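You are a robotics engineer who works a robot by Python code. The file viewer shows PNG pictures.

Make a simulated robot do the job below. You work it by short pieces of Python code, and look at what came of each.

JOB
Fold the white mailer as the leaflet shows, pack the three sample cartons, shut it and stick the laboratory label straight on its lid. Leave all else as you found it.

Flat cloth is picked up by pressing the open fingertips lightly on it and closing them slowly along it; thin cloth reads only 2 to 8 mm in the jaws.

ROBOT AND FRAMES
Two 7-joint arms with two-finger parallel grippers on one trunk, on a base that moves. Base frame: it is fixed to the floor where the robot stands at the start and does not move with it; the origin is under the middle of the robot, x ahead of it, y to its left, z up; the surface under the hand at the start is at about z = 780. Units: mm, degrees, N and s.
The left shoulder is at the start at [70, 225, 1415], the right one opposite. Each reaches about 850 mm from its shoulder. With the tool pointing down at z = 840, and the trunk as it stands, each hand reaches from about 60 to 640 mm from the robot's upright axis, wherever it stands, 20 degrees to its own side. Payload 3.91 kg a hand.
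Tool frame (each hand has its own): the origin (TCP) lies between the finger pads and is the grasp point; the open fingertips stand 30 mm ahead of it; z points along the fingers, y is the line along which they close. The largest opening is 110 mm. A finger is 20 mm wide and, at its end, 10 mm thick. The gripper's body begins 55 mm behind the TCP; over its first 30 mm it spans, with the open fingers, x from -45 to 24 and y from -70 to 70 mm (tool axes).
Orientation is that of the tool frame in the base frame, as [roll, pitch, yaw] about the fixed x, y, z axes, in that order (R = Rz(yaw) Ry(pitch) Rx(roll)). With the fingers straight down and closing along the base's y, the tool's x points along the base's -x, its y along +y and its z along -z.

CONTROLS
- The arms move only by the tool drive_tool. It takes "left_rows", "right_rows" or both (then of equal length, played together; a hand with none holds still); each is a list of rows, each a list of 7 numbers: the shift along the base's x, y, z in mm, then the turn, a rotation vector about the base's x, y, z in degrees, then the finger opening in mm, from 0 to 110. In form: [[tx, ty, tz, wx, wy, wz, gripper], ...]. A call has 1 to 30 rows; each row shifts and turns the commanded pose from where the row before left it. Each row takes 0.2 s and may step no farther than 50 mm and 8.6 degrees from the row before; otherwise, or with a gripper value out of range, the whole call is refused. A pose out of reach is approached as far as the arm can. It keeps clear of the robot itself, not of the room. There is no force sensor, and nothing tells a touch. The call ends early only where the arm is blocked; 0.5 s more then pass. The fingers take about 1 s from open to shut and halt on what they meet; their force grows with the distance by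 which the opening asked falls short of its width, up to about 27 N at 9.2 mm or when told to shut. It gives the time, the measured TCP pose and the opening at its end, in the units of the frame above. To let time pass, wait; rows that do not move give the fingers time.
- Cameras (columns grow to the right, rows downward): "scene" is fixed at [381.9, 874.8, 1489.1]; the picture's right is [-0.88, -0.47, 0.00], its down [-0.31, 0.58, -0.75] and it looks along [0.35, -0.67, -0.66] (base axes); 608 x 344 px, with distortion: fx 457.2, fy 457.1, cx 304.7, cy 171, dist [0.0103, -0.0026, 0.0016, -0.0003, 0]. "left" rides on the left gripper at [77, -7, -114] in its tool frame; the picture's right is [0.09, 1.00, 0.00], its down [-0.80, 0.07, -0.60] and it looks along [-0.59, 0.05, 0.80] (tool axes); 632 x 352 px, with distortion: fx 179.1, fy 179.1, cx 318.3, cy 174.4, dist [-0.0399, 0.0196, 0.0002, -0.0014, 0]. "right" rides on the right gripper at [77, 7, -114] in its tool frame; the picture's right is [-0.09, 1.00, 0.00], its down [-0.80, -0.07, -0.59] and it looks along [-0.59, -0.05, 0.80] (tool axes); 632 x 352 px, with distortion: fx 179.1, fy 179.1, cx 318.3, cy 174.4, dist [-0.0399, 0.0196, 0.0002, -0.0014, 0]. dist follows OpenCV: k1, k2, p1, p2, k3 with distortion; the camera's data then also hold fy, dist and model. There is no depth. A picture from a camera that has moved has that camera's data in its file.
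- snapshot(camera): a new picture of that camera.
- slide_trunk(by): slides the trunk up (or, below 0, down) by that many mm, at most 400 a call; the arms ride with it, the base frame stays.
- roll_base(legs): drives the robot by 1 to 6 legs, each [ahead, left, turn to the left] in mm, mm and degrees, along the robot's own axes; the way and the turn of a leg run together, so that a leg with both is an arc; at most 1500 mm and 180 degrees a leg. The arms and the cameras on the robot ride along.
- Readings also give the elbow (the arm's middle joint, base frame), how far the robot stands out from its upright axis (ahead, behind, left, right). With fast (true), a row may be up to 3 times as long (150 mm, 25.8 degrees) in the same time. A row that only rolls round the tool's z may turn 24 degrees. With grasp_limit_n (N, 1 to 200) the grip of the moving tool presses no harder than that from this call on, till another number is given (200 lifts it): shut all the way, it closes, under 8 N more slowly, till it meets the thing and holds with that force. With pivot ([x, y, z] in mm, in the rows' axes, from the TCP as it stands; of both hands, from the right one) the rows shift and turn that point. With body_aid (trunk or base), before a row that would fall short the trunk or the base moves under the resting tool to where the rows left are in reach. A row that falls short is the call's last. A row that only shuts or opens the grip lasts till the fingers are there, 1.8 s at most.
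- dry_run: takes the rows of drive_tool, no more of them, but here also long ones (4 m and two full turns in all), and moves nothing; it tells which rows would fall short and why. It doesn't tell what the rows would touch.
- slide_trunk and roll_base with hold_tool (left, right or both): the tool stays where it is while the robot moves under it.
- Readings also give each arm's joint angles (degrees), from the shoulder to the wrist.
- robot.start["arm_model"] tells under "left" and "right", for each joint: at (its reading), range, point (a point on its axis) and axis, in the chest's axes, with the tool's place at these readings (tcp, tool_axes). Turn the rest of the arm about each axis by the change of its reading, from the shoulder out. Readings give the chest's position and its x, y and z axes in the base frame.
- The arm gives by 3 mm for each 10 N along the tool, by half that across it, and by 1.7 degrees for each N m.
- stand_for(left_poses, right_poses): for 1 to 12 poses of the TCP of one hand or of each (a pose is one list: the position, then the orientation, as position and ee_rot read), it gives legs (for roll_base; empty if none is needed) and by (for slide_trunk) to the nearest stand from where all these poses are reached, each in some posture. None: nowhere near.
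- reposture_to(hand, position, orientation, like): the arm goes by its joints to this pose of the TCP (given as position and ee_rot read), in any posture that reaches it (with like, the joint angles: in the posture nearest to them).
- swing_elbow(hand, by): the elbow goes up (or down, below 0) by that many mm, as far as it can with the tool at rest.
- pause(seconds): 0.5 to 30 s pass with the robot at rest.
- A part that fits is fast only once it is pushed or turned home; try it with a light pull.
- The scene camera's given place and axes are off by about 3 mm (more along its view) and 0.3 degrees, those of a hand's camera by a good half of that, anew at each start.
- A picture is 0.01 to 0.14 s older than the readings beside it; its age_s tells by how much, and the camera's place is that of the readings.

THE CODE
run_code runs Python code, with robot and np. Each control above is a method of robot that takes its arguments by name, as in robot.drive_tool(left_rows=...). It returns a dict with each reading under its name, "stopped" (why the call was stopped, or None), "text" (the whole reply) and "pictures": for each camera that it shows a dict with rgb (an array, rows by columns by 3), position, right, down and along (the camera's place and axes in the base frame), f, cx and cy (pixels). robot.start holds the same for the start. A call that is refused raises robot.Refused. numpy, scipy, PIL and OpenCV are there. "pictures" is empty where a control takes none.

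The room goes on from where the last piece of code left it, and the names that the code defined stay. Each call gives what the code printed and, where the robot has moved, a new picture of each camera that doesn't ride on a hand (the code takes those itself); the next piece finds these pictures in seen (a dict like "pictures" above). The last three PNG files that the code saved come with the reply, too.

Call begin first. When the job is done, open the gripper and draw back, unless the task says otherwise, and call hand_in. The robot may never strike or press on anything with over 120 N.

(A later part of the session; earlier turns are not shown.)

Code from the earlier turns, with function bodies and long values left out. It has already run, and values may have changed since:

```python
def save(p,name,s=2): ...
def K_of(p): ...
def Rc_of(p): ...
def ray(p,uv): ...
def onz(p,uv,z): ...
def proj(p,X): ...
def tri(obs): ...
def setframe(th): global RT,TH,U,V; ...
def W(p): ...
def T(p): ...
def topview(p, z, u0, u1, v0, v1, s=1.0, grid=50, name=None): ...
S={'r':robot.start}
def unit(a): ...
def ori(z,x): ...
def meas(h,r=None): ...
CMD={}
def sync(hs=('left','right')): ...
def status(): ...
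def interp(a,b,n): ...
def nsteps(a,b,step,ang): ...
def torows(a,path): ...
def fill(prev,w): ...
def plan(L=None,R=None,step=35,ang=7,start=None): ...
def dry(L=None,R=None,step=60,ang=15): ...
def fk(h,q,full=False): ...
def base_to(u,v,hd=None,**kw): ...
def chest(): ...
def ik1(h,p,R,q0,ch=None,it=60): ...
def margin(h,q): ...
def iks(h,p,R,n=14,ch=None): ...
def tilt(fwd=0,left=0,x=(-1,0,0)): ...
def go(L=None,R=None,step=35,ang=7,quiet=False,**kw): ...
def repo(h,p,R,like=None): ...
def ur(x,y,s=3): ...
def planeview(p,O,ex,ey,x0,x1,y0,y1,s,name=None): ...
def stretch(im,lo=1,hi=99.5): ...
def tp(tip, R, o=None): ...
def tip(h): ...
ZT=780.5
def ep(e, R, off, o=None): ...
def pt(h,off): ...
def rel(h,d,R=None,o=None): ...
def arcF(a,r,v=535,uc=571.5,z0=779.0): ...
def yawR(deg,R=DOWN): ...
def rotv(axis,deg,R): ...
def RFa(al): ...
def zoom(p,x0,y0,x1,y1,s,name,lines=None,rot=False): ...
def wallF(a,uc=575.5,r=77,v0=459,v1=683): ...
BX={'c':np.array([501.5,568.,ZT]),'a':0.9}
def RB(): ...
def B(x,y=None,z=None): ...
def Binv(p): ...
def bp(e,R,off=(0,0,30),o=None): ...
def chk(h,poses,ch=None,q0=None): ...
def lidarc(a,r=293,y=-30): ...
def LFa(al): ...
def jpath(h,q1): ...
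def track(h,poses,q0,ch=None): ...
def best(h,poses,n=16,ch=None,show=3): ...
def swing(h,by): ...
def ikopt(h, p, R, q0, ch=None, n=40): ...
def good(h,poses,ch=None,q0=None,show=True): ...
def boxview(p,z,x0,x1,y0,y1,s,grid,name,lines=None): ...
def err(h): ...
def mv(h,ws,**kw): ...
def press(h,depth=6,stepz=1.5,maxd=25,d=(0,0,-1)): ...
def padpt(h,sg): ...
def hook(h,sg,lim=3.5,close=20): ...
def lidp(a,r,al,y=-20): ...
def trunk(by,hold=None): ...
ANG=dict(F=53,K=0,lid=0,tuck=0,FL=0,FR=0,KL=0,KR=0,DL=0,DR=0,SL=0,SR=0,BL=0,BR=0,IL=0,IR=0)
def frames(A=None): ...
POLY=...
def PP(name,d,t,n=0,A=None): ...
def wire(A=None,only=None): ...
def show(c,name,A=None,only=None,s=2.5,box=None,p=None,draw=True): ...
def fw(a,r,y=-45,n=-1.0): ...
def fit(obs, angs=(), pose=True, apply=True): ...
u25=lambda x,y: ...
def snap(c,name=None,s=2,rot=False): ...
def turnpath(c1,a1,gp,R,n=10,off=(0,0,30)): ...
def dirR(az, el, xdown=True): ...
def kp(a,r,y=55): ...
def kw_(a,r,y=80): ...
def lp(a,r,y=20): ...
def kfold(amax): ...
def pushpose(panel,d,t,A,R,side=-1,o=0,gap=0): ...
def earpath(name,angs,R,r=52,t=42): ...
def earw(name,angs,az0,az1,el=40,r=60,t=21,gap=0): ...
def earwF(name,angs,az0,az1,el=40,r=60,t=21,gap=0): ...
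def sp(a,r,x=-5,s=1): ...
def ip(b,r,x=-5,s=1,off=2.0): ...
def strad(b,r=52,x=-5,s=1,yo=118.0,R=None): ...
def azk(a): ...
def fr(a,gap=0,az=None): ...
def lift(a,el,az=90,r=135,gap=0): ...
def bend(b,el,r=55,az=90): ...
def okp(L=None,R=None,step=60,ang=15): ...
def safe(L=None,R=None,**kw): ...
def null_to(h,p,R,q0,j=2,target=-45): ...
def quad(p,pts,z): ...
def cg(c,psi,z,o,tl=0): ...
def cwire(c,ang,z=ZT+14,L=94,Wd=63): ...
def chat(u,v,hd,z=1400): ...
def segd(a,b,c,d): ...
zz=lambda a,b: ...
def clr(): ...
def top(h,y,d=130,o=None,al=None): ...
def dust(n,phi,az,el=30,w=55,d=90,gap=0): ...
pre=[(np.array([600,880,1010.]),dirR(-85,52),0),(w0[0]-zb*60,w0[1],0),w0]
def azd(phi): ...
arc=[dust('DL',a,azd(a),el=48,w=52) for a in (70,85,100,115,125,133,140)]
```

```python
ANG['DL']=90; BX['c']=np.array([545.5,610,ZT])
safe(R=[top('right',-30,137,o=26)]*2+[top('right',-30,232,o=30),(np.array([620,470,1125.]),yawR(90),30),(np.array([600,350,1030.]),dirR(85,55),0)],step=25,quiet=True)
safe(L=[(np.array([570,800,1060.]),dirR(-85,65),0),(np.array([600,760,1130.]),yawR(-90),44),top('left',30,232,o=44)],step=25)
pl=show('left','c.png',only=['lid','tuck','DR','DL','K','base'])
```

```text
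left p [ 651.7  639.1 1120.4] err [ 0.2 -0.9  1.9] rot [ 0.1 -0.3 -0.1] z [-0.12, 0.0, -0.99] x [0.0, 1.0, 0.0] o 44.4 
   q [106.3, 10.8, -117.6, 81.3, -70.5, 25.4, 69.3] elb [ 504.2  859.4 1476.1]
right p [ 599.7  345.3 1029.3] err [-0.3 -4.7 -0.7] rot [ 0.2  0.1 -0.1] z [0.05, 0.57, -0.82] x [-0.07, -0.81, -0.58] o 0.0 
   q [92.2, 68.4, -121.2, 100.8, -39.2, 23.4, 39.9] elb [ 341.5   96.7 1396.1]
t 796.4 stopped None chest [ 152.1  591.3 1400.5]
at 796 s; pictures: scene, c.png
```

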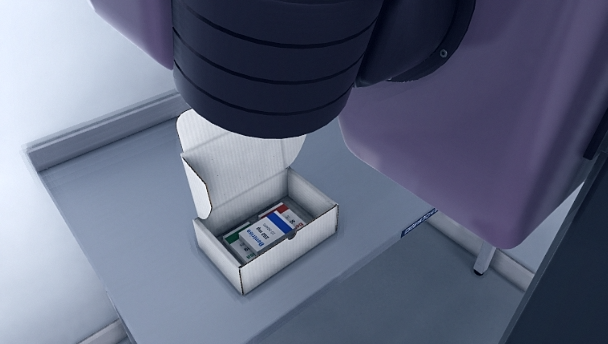

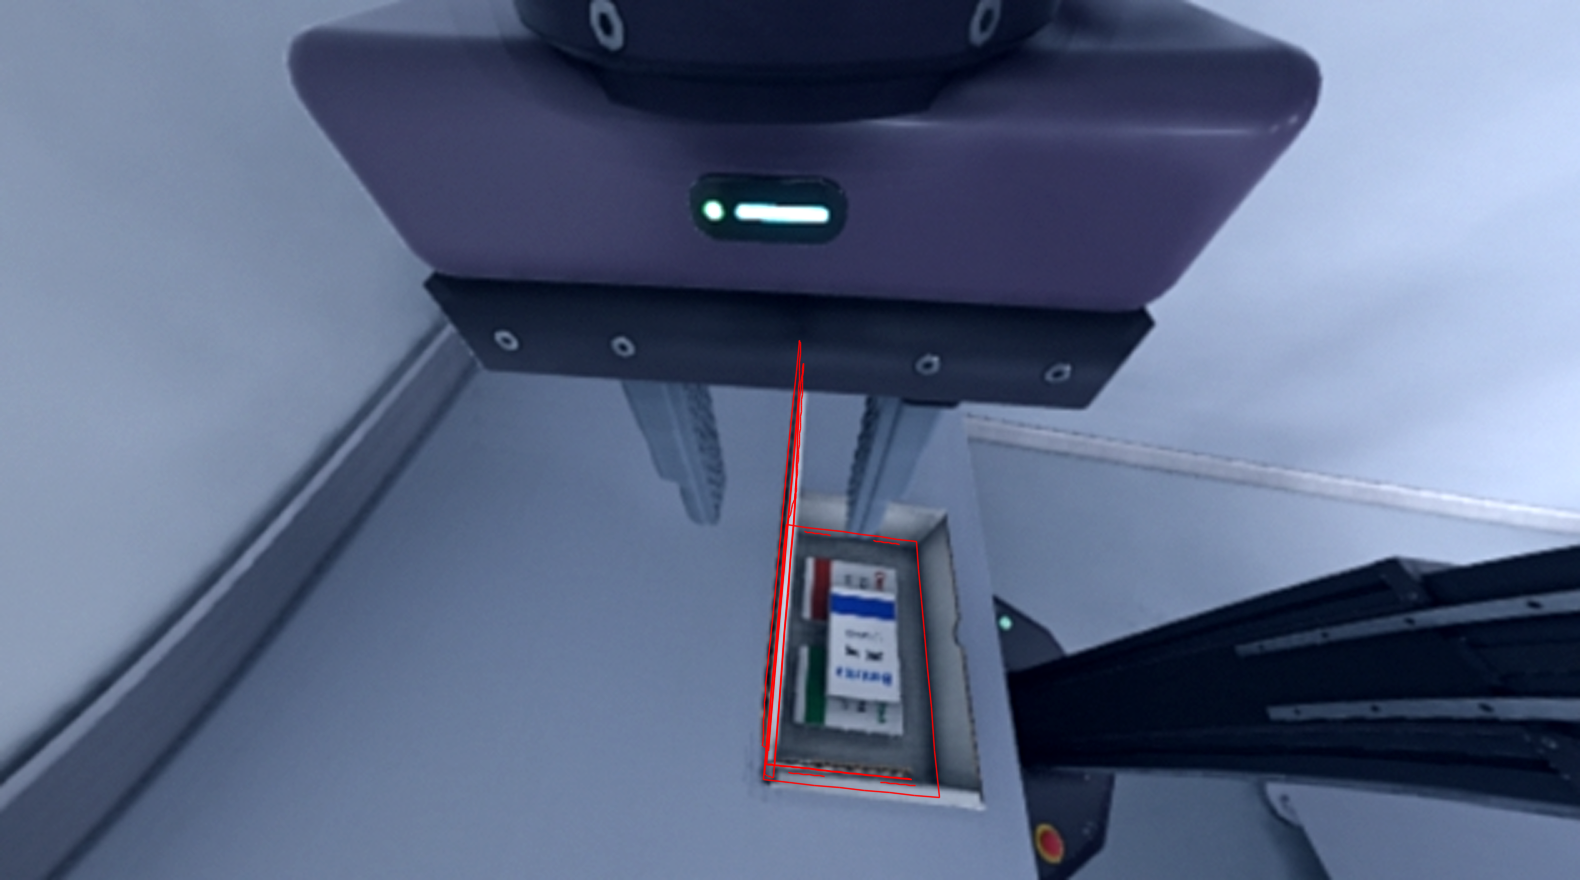

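```python
safe(L=[top('left',30,215,o=30),top('left',30,138,o=24)],step=15,quiet=True)
go(L=[top('left',30,138,o=0)],grasp_limit_n=200)
w0=dust('DR',0,100,el=48,gap=14); zb=w0[1][:,2]
pre=[(w0[0]-zb*60,w0[1],0),w0]
arc=[dust('DR',a,-azd(a),el=48,w=np.interp(a,[0,70],[55,52])) for a in list(range(0,131,10))+[140]]
assert okp(R=pre+arc)
go(R=pre,step=25,quiet=True)
pr=show('right','b.png',only=['lid','tuck','DR','K','SR'])
go(R=arc[:7],step=8)
pr=show('right','c.png',A={'DR':60},only=['lid','tuck','DR','K','SR'])
```

```text
left p [ 639.1  639.4 1027. ] err [-0.9 -0.6  1.8] rot [ 0.4 -0.  -0.2] z [-0.12, 0.01, -0.99] x [0.0, 1.0, 0.01] o 2.7 
   q [96.2, 8.5, -122.3, 77.9, -63.0, 18.6, 69.9] elb [ 514.6  847.6 1420.8]
right p [ 599.6  345.4 1029.4] err [-0.4 -4.6 -0.6] rot [ 0.2 -0.  -0.2] z [0.05, 0.57, -0.82] x [-0.07, -0.81, -0.58] o 0.0 
   q [93.2, 68.0, -122.9, 100.7, -38.2, 23.6, 40.3] elb [ 347.    97.4 1397. ]
t 799.6 stopped None chest [ 151.9  592.6 1403.7]
left p [ 638.4  641.2 1027.2] err [-1.5  1.2  2. ] rot [ 0.6 -0.  -0.5] z [-0.12, 0.01, -0.99] x [0.01, 1.0, 0.01] o 2.7 
   q [95.9, 8.2, -122.7, 77.5, -62.9, 18.5, 69.5] elb [ 514.2  848.1 1425.1]
right p [592.8 445.4 968.1] err [-0.9 -3.8 -0.8] rot [ 0.   0.1 -0.2] z [0.06, 0.67, -0.74] x [-0.07, -0.74, -0.67] o 0.0 
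   q [74.2, 56.3, -115.0, 96.7, -23.9, 17.9, 44.7] elb [ 392.3  132.5 1349.7]
t 804.6 stopped None chest [ 153.6  593.3 1406.7]
at 805 s; pictures: scene, b.png, c.png
```

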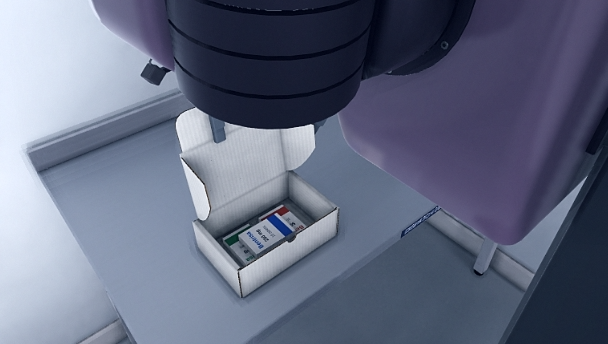

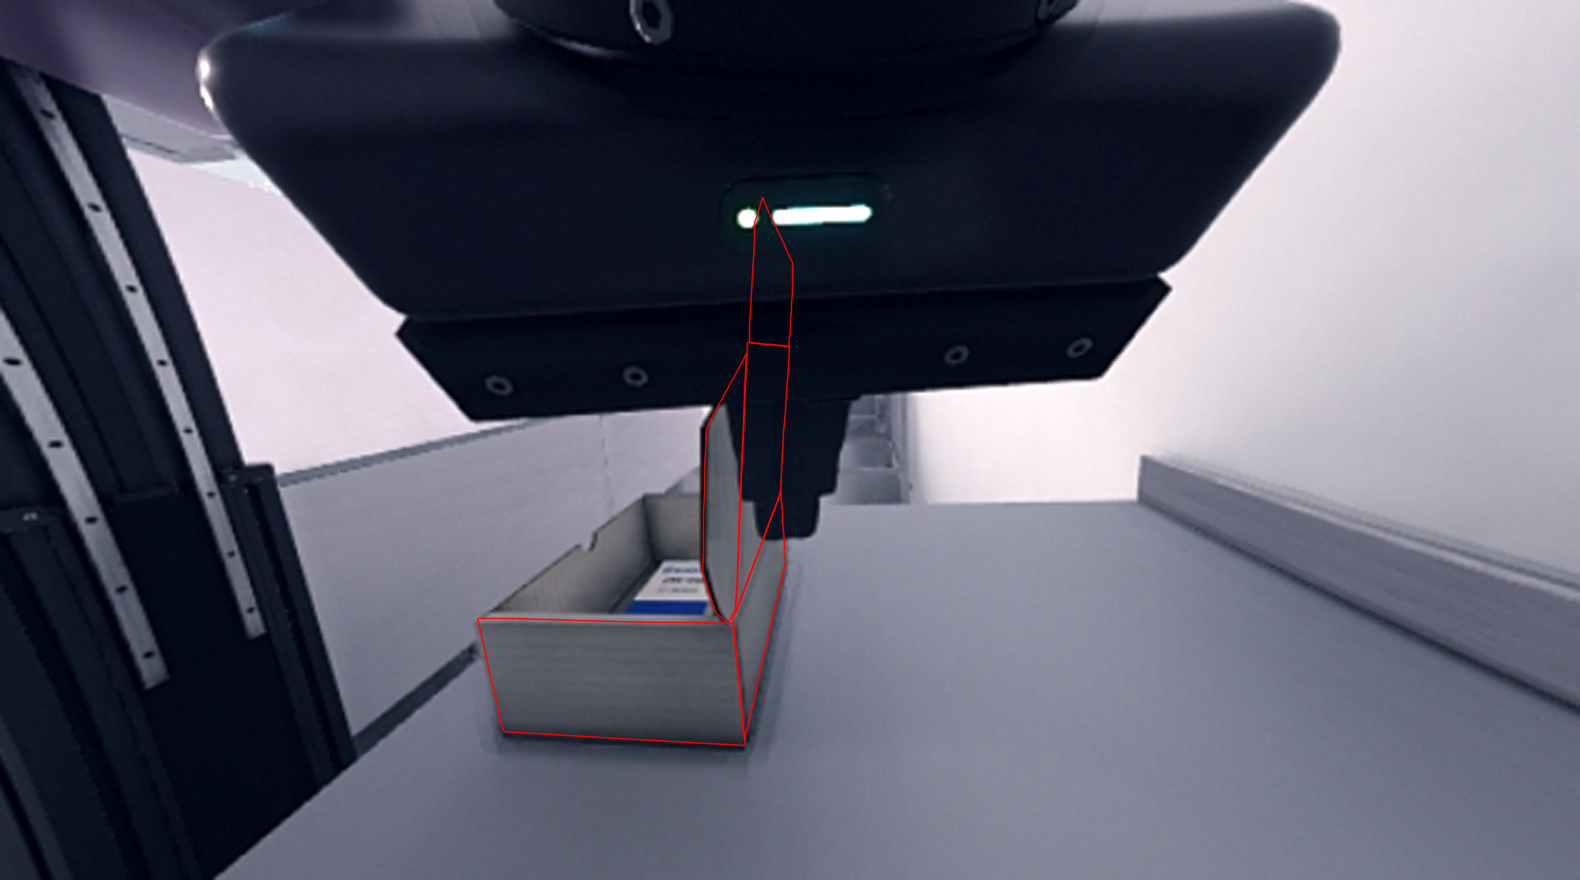

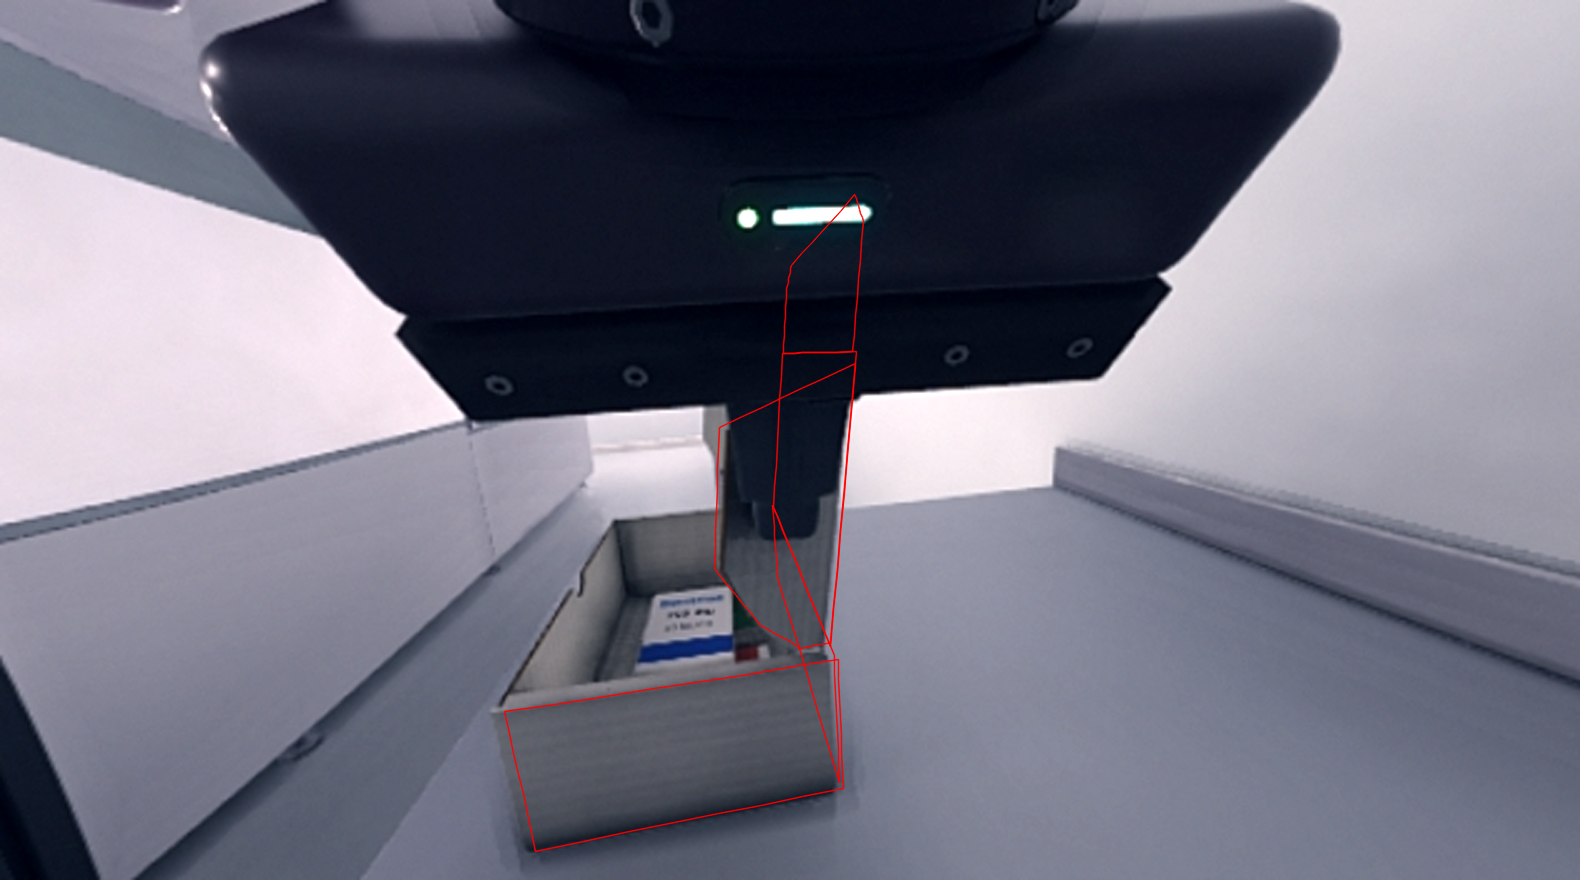

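```python
sync(['right']); CMD['right'][2]=0
BX['c']=np.array([545,611.5,ZT])
arc=[dust('DR',a,-azd(a),el=48,w=52) for a in (70,85,100,115,125,133,140)]
safe(R=arc,step=8)
pr=show('right','b.png',A={'DR':140},only=['lid','tuck','DR','K','SR'])
go(R=[dust('DR',a,-azd(a),el=48,w=52) for a in (125,110,95,80,65)],step=10,quiet=True)
ps=show('scene','a.png',A={'DR':90},s=5,box=(140,100,390,310))
```

```text
left p [ 638.3  640.8 1027. ] err [-1.7  0.8  1.8] rot [ 0.5 -0.  -0.4] z [-0.12, 0.01, -0.99] x [0.01, 1.0, 0.01] o 2.7 
   q [96.2, 8.4, -122.4, 77.9, -63.1, 18.7, 69.7] elb [ 515.5  847.9 1426.1]
right p [570.  529.8 970.7] err [-0.8 -0.1  3.1] rot [ 0.2  0.1 -0.2] z [0.41, 0.53, -0.74] x [-0.46, -0.58, -0.67] o 0.0 
   q [63.4, 52.8, -111.0, 113.1, -8.0, -23.3, 69.8] elb [ 393.6  141.3 1309.8]
t 807.8 stopped None chest [ 154.3  595.  1402. ]
at 811 s; pictures: scene, b.png, a.png
```

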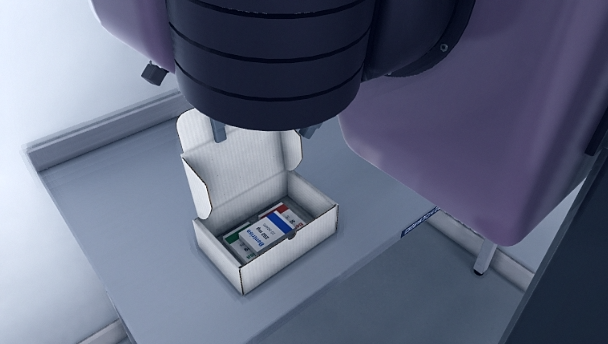

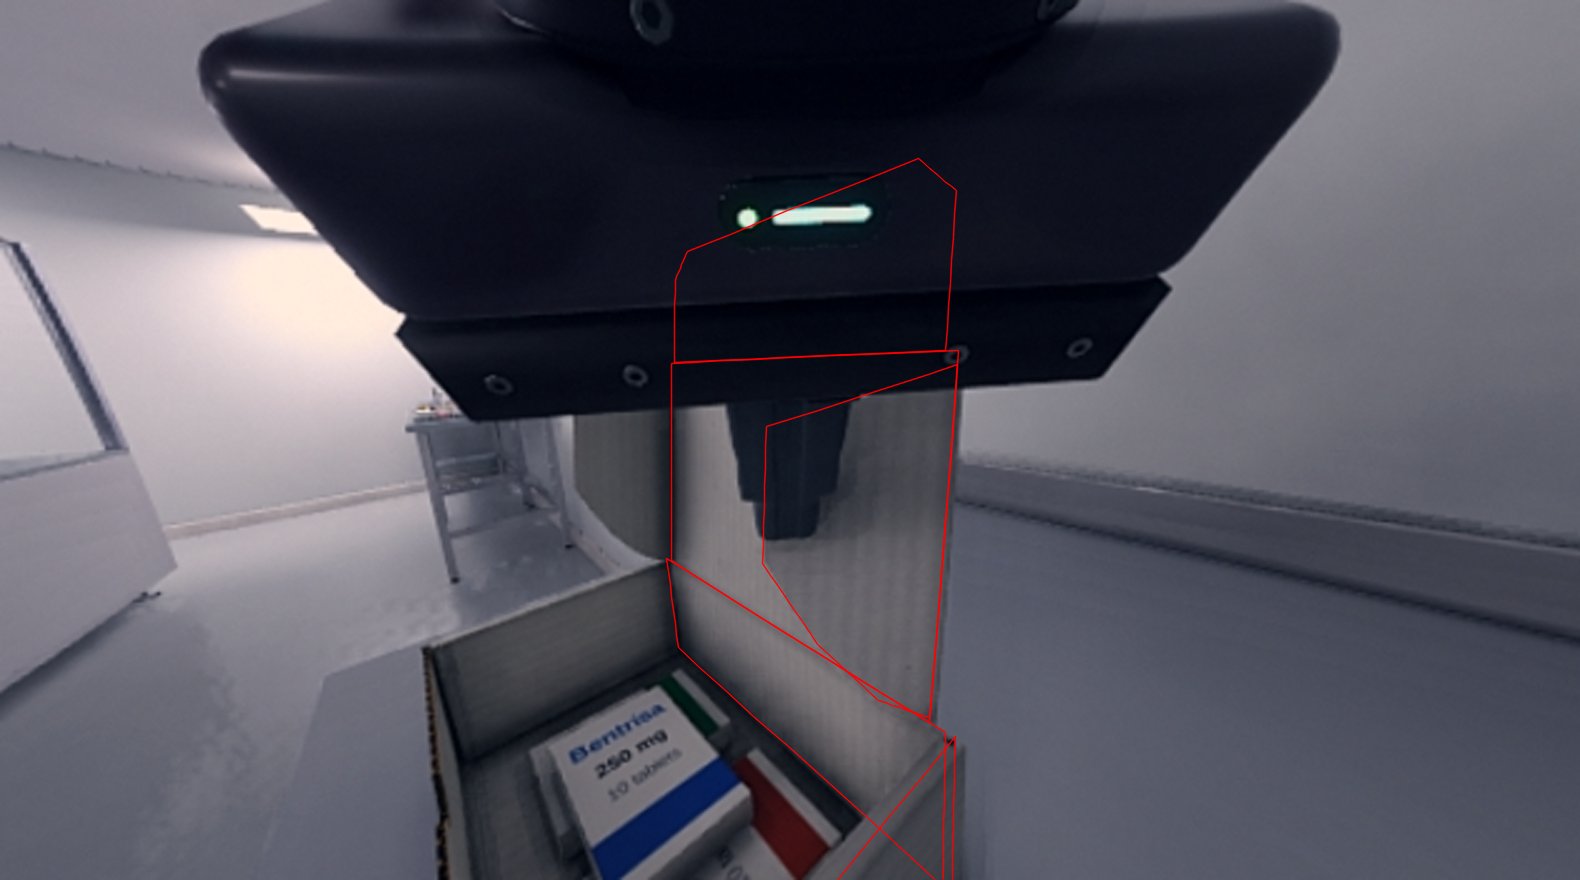

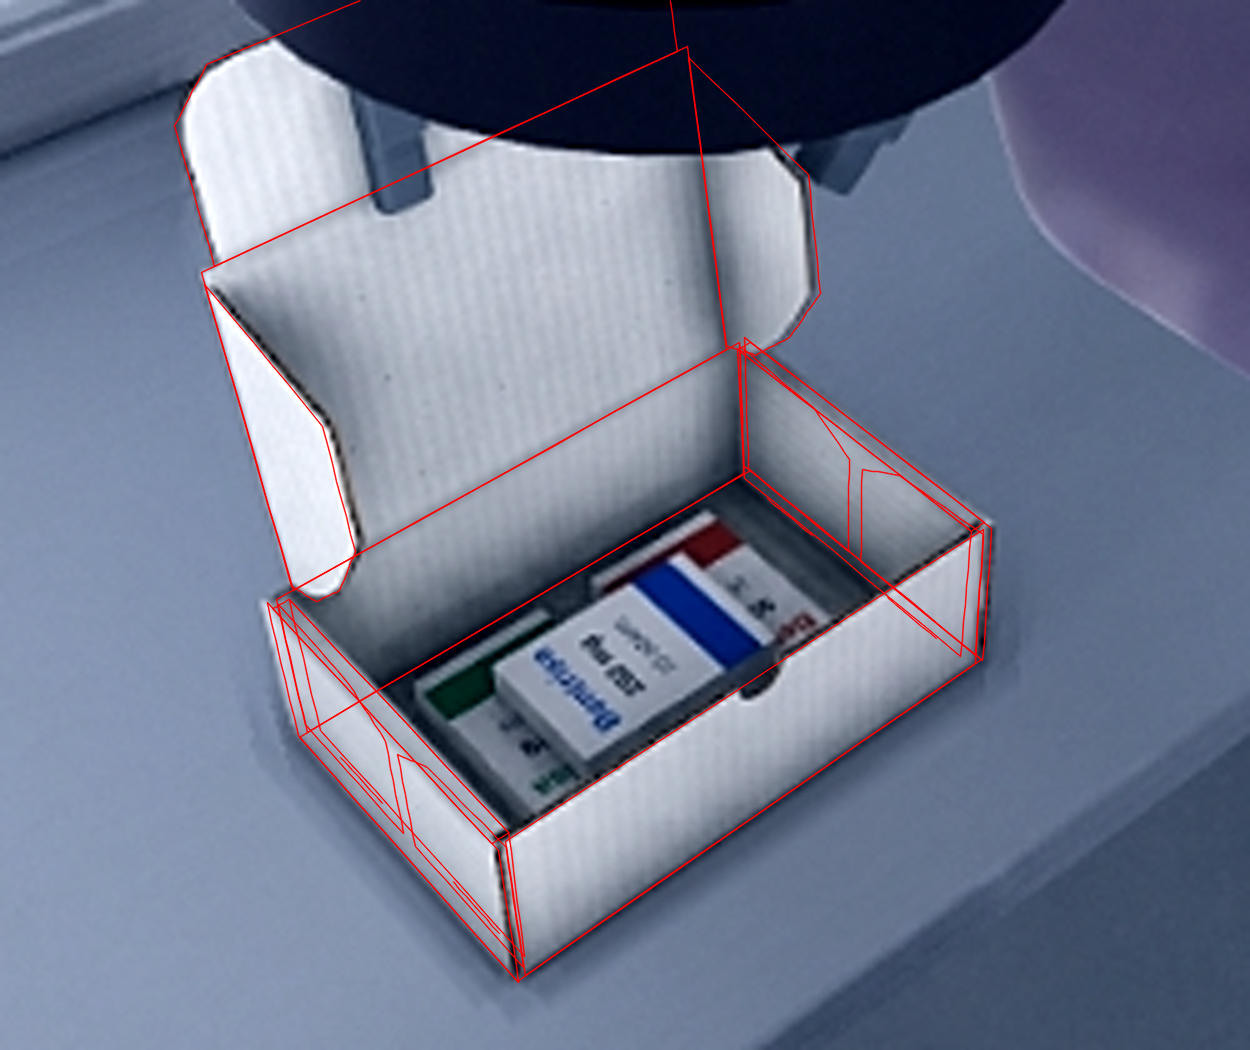

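```python
ANG['DR']=93; BX['c']=np.array([545.5,610.5,ZT])
safe(R=[(np.array([570,380,980.]),dirR(80,50),0)],quiet=True)
def tk(tau,y=30,r=20,o=0,lid=None,dz=0):
    lid=ANG['lid'] if lid is None else lid
    return bp(PP('tuck',r,y,0,{'lid':lid,'tuck':tau})+[0,0,dz],LFa(lid+tau),o=o)
ws=[tk(0,o=12)]+[tk(t) for t in range(10,101,10)]
print(okp(L=ws))
g=good('left',ws[::2],q0=S['r']['left_joint angles'])
```

```text
True
left 22 [ 100.    8. -124.   78.  -62.   22.   70.]
left 23 [  98.   17. -119.   99.  -61.   -9.   81.]
left 21 [  92.   18. -118.  110.  -63.  -40.   89.]
left 10 [  73.   26. -113.  113.  -47.  -78.   67.]
left -9 [  78.   10. -136.  106.  -34.  -97.   79.]
left -26 [  70.   -1. -147.   91.  -29. -114.   86.]
at 812 s; pictures: scene
```

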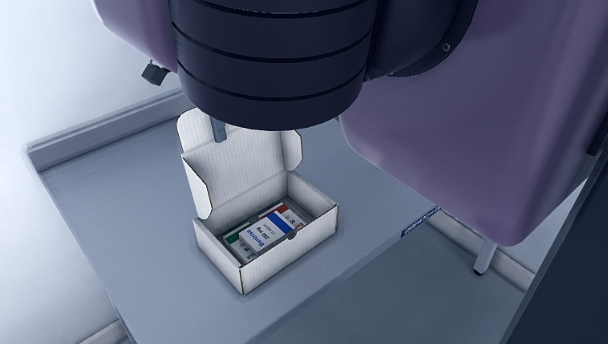

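```python
def tk(tau,y=45,r=25,o=0,lid=None,dz=0,sl=35):
    lid=ANG['lid'] if lid is None else lid
    R=LFa(lid+tau); R2=rotv(R[:,1],sl,R)
    if R2[1,2]>0: R2=rotv(R[:,1],-sl,R)
    return bp(PP('tuck',r,y,0,{'lid':lid,'tuck':tau})+[0,0,dz],R2,o=o)
ws=[tk(0,y=30,o=14,sl=0),tk(0,o=14)]+[tk(t) for t in range(10,101,10)]
print(okp(L=ws), ws[1][1][:,2], ws[-2][1][:,2])
g=good('left',ws[1::2],q0=S['r']['left_joint angles'])
```

```text
True [-0.1 -0.6 -0.8] [ 0.8 -0.6 -0.1]
left 37 [  83.   40. -105.   88.  -47.   23.   54.]
left 39 [ 70.  52. -93. 105. -41.  -1.  42.]
left 29 [ 41.  58. -71. 115. -27. -19.  15.]
left 27 [ 18.  58. -63. 117.   2. -20. -19.]
left 34 [  5.  51. -62. 110.  23.  -3. -45.]
left 48 [ -5.  39. -54.  96.  28.  22. -62.]
at 812 s; pictures: scene
```

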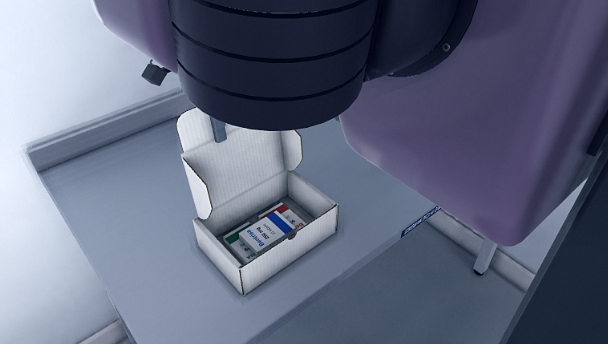

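```python
go(L=[top('left',30,138,o=14)]*2+[tk(0,y=30,o=14,sl=0),tk(0,o=14)],step=10,ang=5)
print(err('left'))
sync(['left']); CMD['left'][2]=14
go(L=[tk(0,o=14)],quiet=True)
go(L=[tk(0,o=0)],quiet=True)
go(L=[tk(t,dz=-1) for t in (10,20,30,45)],step=8,ang=4)
ps=show('scene','a.png',A={'tuck':45},s=5,box=(140,100,390,310))
pl=show('left','c.png',A={'tuck':45},only=['lid','tuck','DL','K','SL','F'])
```

```text
left p [ 642.4  672.4 1050.7] err [-0.7 -0.3  0.1] rot [ 0.2 -0.  -0.2] z [-0.1, -0.57, -0.82] x [-0.07, 0.82, -0.57] o 13.4 
   q [88.5, 39.3, -112.7, 90.1, -41.6, 24.9, 57.8] elb [ 459.7  996.3 1391.6]
right p [570.1 381.7 981.7] err [0.1 1.7 1.7] rot [0.2 0.2 0.1] z [0.11, 0.64, -0.76] x [-0.13, -0.75, -0.65] o 0.0 
   q [75.6, 68.6, -114.8, 102.6, -27.0, 17.7, 42.1] elb [ 336.6   97.7 1365.2]
t 815.8 stopped None chest [ 152.8  595.4 1404.4]
[-0.7 -0.3  0.1]
left p [ 605.9  672.3 1039.2] err [-0.6 -0.4 -0.3] rot [-0.1  0.2  0.2] z [0.5, -0.57, -0.65] x [0.35, 0.82, -0.45] o 2.4 
   q [80.4, 56.2, -122.1, 118.1, -1.9, -20.1, 23.2] elb [ 389.9 1058.6 1362. ]
right p [570.  381.9 981.8] err [-0.   1.9  1.8] rot [0.2 0.2 0.1] z [0.11, 0.64, -0.76] x [-0.13, -0.75, -0.65] o 0.0 
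   q [78.1, 68.3, -117.7, 102.8, -26.1, 18.0, 42.9] elb [ 339.6  102.  1368.5]
t 820.4 stopped None chest [ 151.7  595.  1402.2]
at 820 s; pictures: scene, a.png, c.png
```

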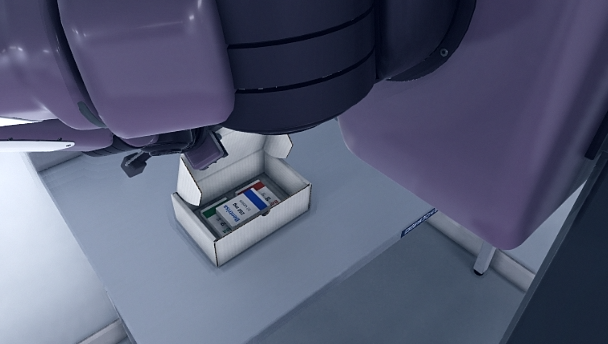

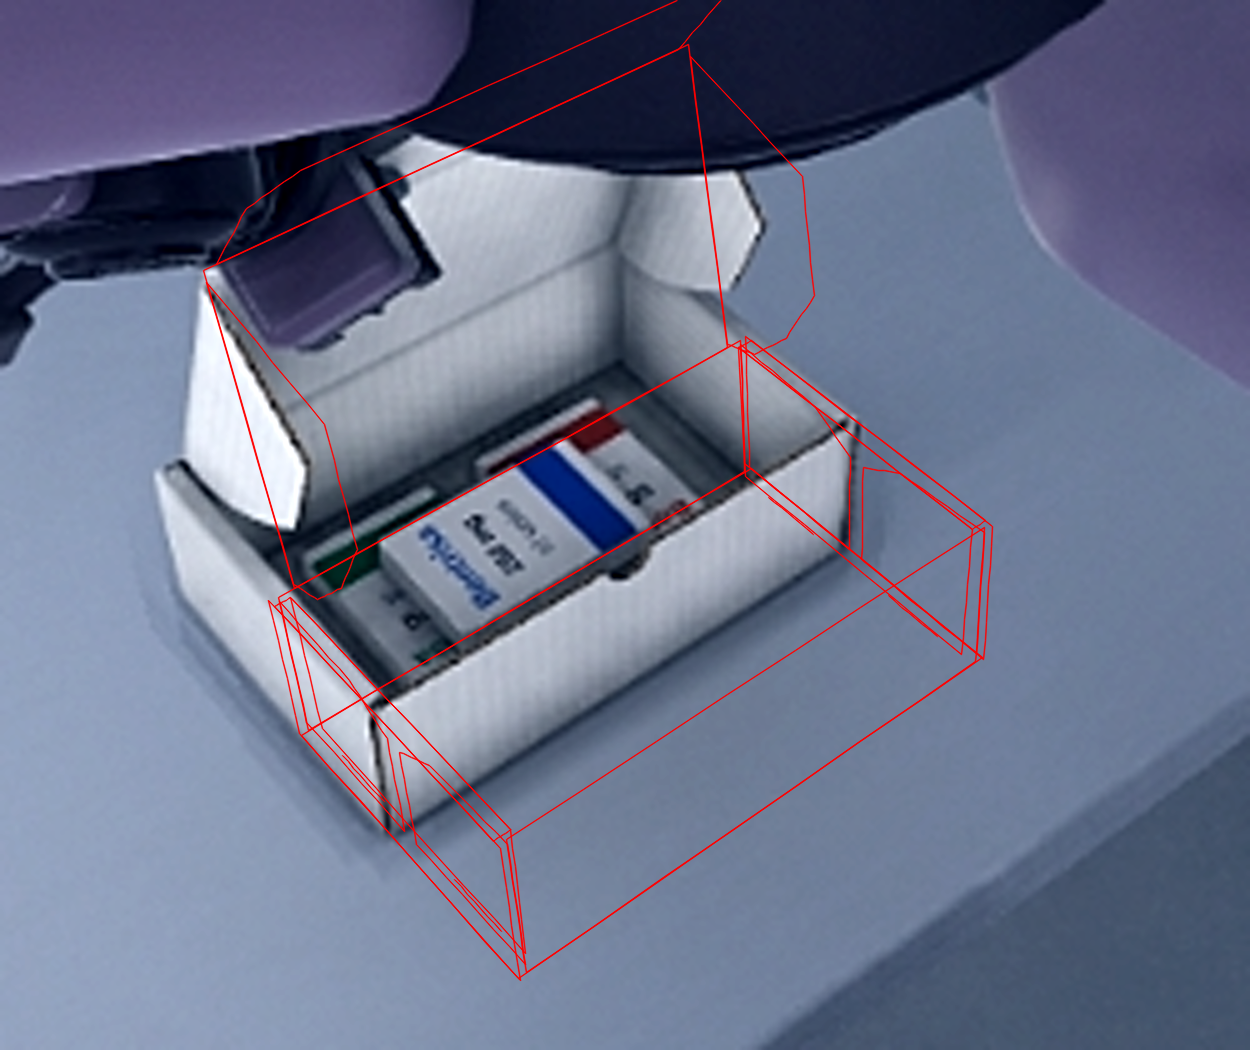

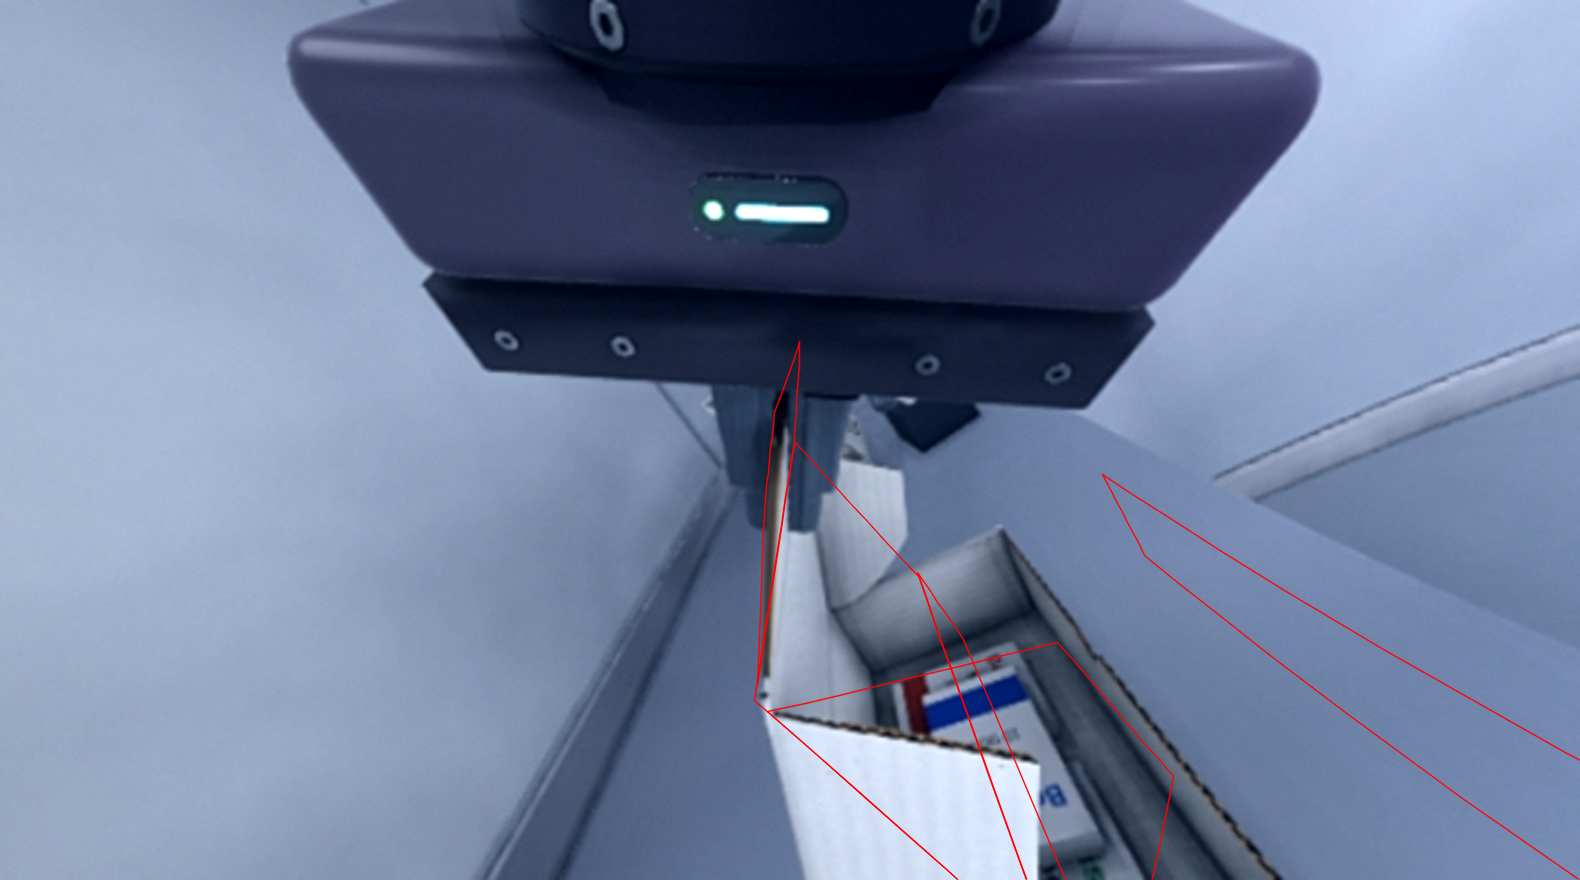

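```python
go(L=[tk(t,dz=-1) for t in (35,25,15,5,0)],step=8,ang=3)
ps=show('scene','a.png',s=5,box=(140,100,390,310))
pl=show('left','c.png',only=['lid','tuck','DL','K','SL','F'])
```

```text
left p [ 643.4  673.3 1051.7] err [0.3 0.6 2.1] rot [ 0.1 -0.3  0.1] z [-0.1, -0.57, -0.81] x [-0.07, 0.82, -0.57] o 2.4 
   q [88.3, 39.6, -112.7, 90.1, -41.4, 24.5, 57.8] elb [ 456.8  997.1 1392.3]
right p [570.2 381.3 981.5] err [0.2 1.3 1.5] rot [0.2 0.2 0.1] z [0.11, 0.64, -0.76] x [-0.13, -0.75, -0.65] o 0.0 
   q [77.6, 68.0, -117.8, 102.4, -25.5, 18.0, 42.7] elb [ 340.2  101.1 1367.4]
t 824.5 stopped None chest [ 152.7  594.2 1406.2]
at 824 s; pictures: scene, a.png, c.png
```

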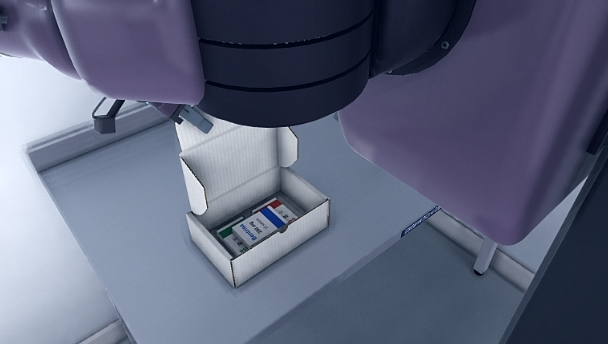

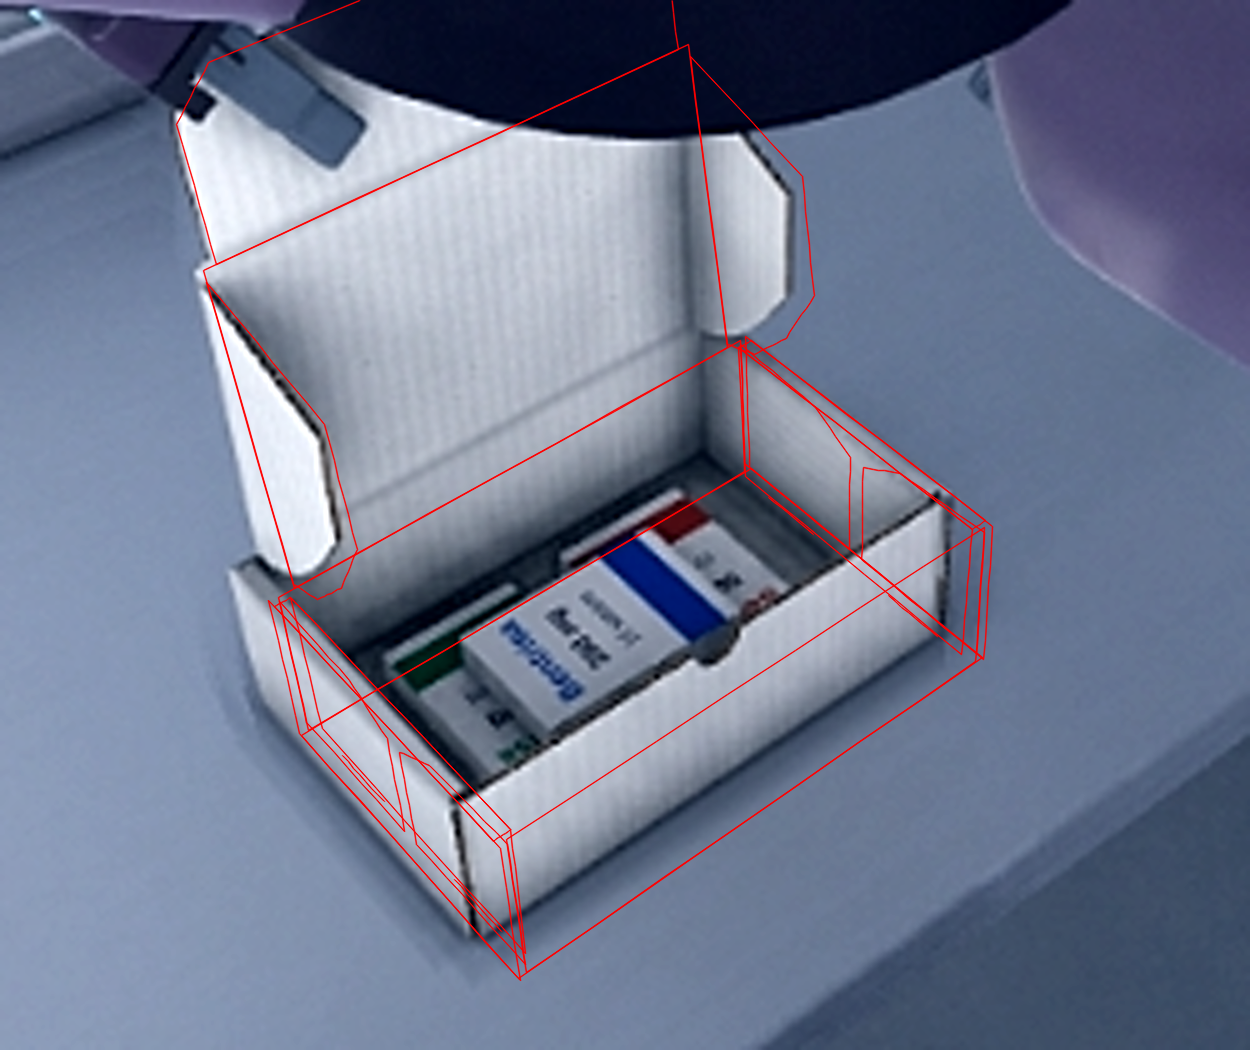

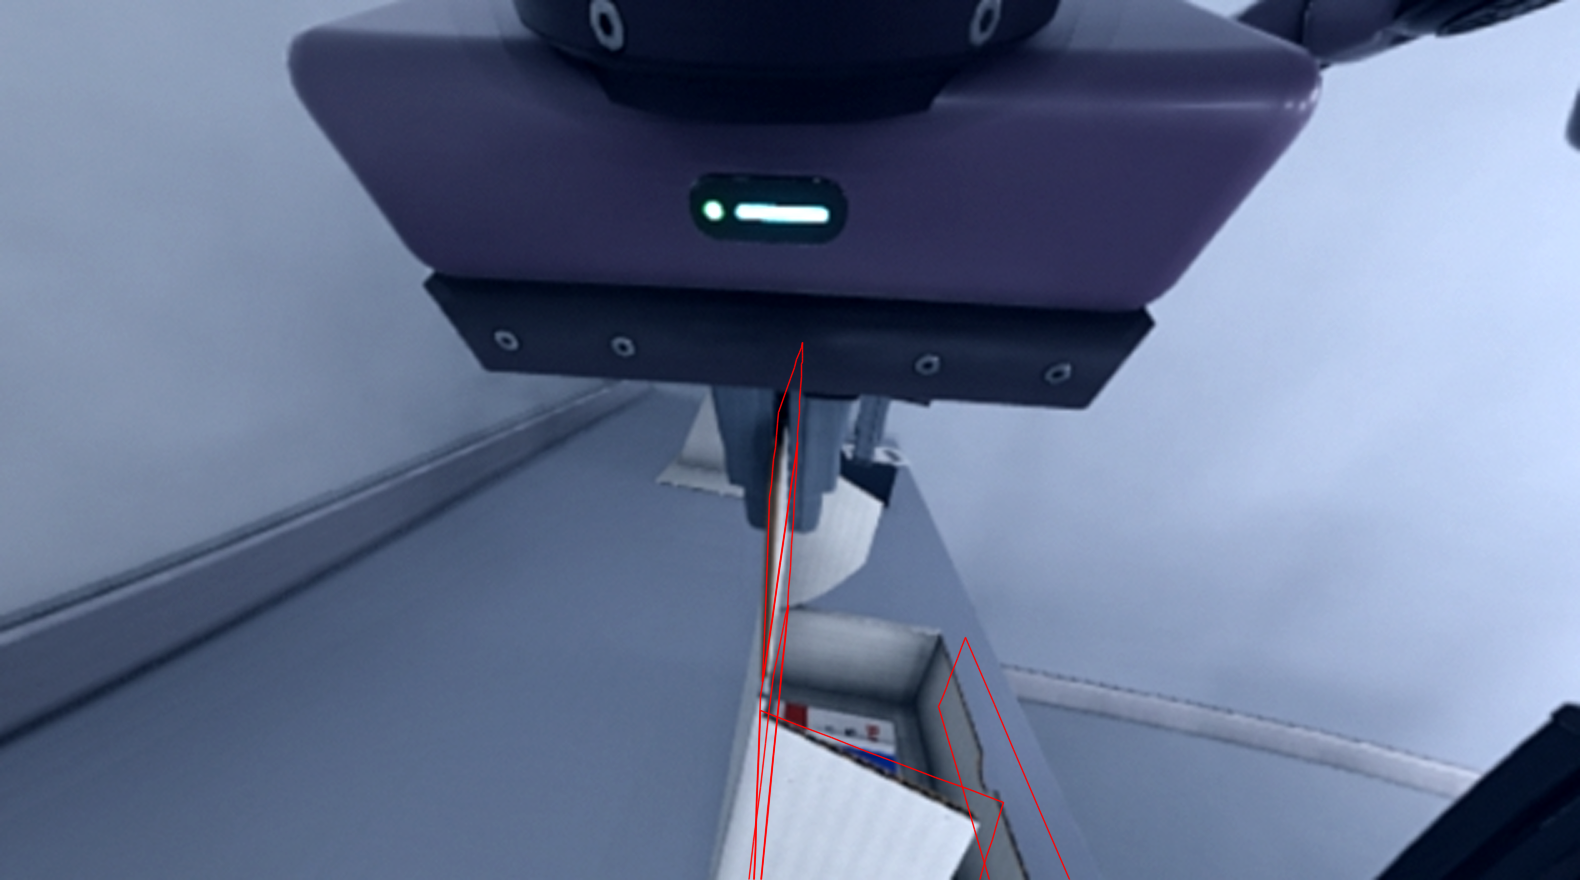

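```python
zs=lambda a,b,x0=140,y0=100,s=5: np.array([x0+(a+.5)/s-.5,y0+(b+.5)/s-.5])
print(POLY['F'],POLY['SL'])
creaseP=B(PP('lid',144,0))
fit([(ps,zs(455,800),'F',(78,114)),(ps,zs(943,497),'F',(78,-114)),(ps,zs(472,935),'base',(-75,115)),(ps,zs(941,627),'base',(-75,-115)),(ps,zs(234,572),'SL',(77,75)),(ps,zs(200,266),'lid',(144,105))],angs=('lid',))
print(creaseP,B(PP('lid',144,0)))
safe(R=[(np.array([500,440,950.]),dirR(90,75),24),bp((-74,-55,105),RFa(0),o=24)],step=25)
pr=show('right','c.png',only=['base','F','SR','K'])
ps=show('scene','a.png',s=5,box=(140,100,390,310))
```

```text
[(0, -112), (78, -112), (78, 112), (0, 112)] [(0, -75), (77, -75), (77, 75), (0, 75)]
c [569.4 612.  780.5] a -0.47 {'lid': np.float64(2.5)} res [-0.1  0.1  0.  -0.3  0.9  0.6 -0.2  0.6 -0.3 -1.4 -0.3  0.3]
[ 637.   610.5 1001.4] [ 637.1  611.4 1002.4]
left p [ 643.7  674.3 1052.2] err [0.6 1.6 2.6] rot [ 0.1 -0.3  0.3] z [-0.09, -0.57, -0.81] x [-0.07, 0.82, -0.57] o 2.4 
   q [88.6, 39.4, -113.4, 90.2, -40.6, 24.6, 58.2] elb [ 458.6  996.3 1392.5]
right p [498.8 557.6 915.4] err [ 3.8 -0.  -0.1] rot [0.  0.1 0.1] z [-0.0, 0.0, -1.0] x [-0.01, -1.0, 0.0] o 23.7 
   q [73.7, 16.3, -116.6, 96.5, -60.3, -19.1, 79.5] elb [ 495.8  302.9 1318.5]
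t 827.3 stopped None chest [ 152.5  595.8 1408.4]
at 827 s; pictures: scene, c.png, a.png
```

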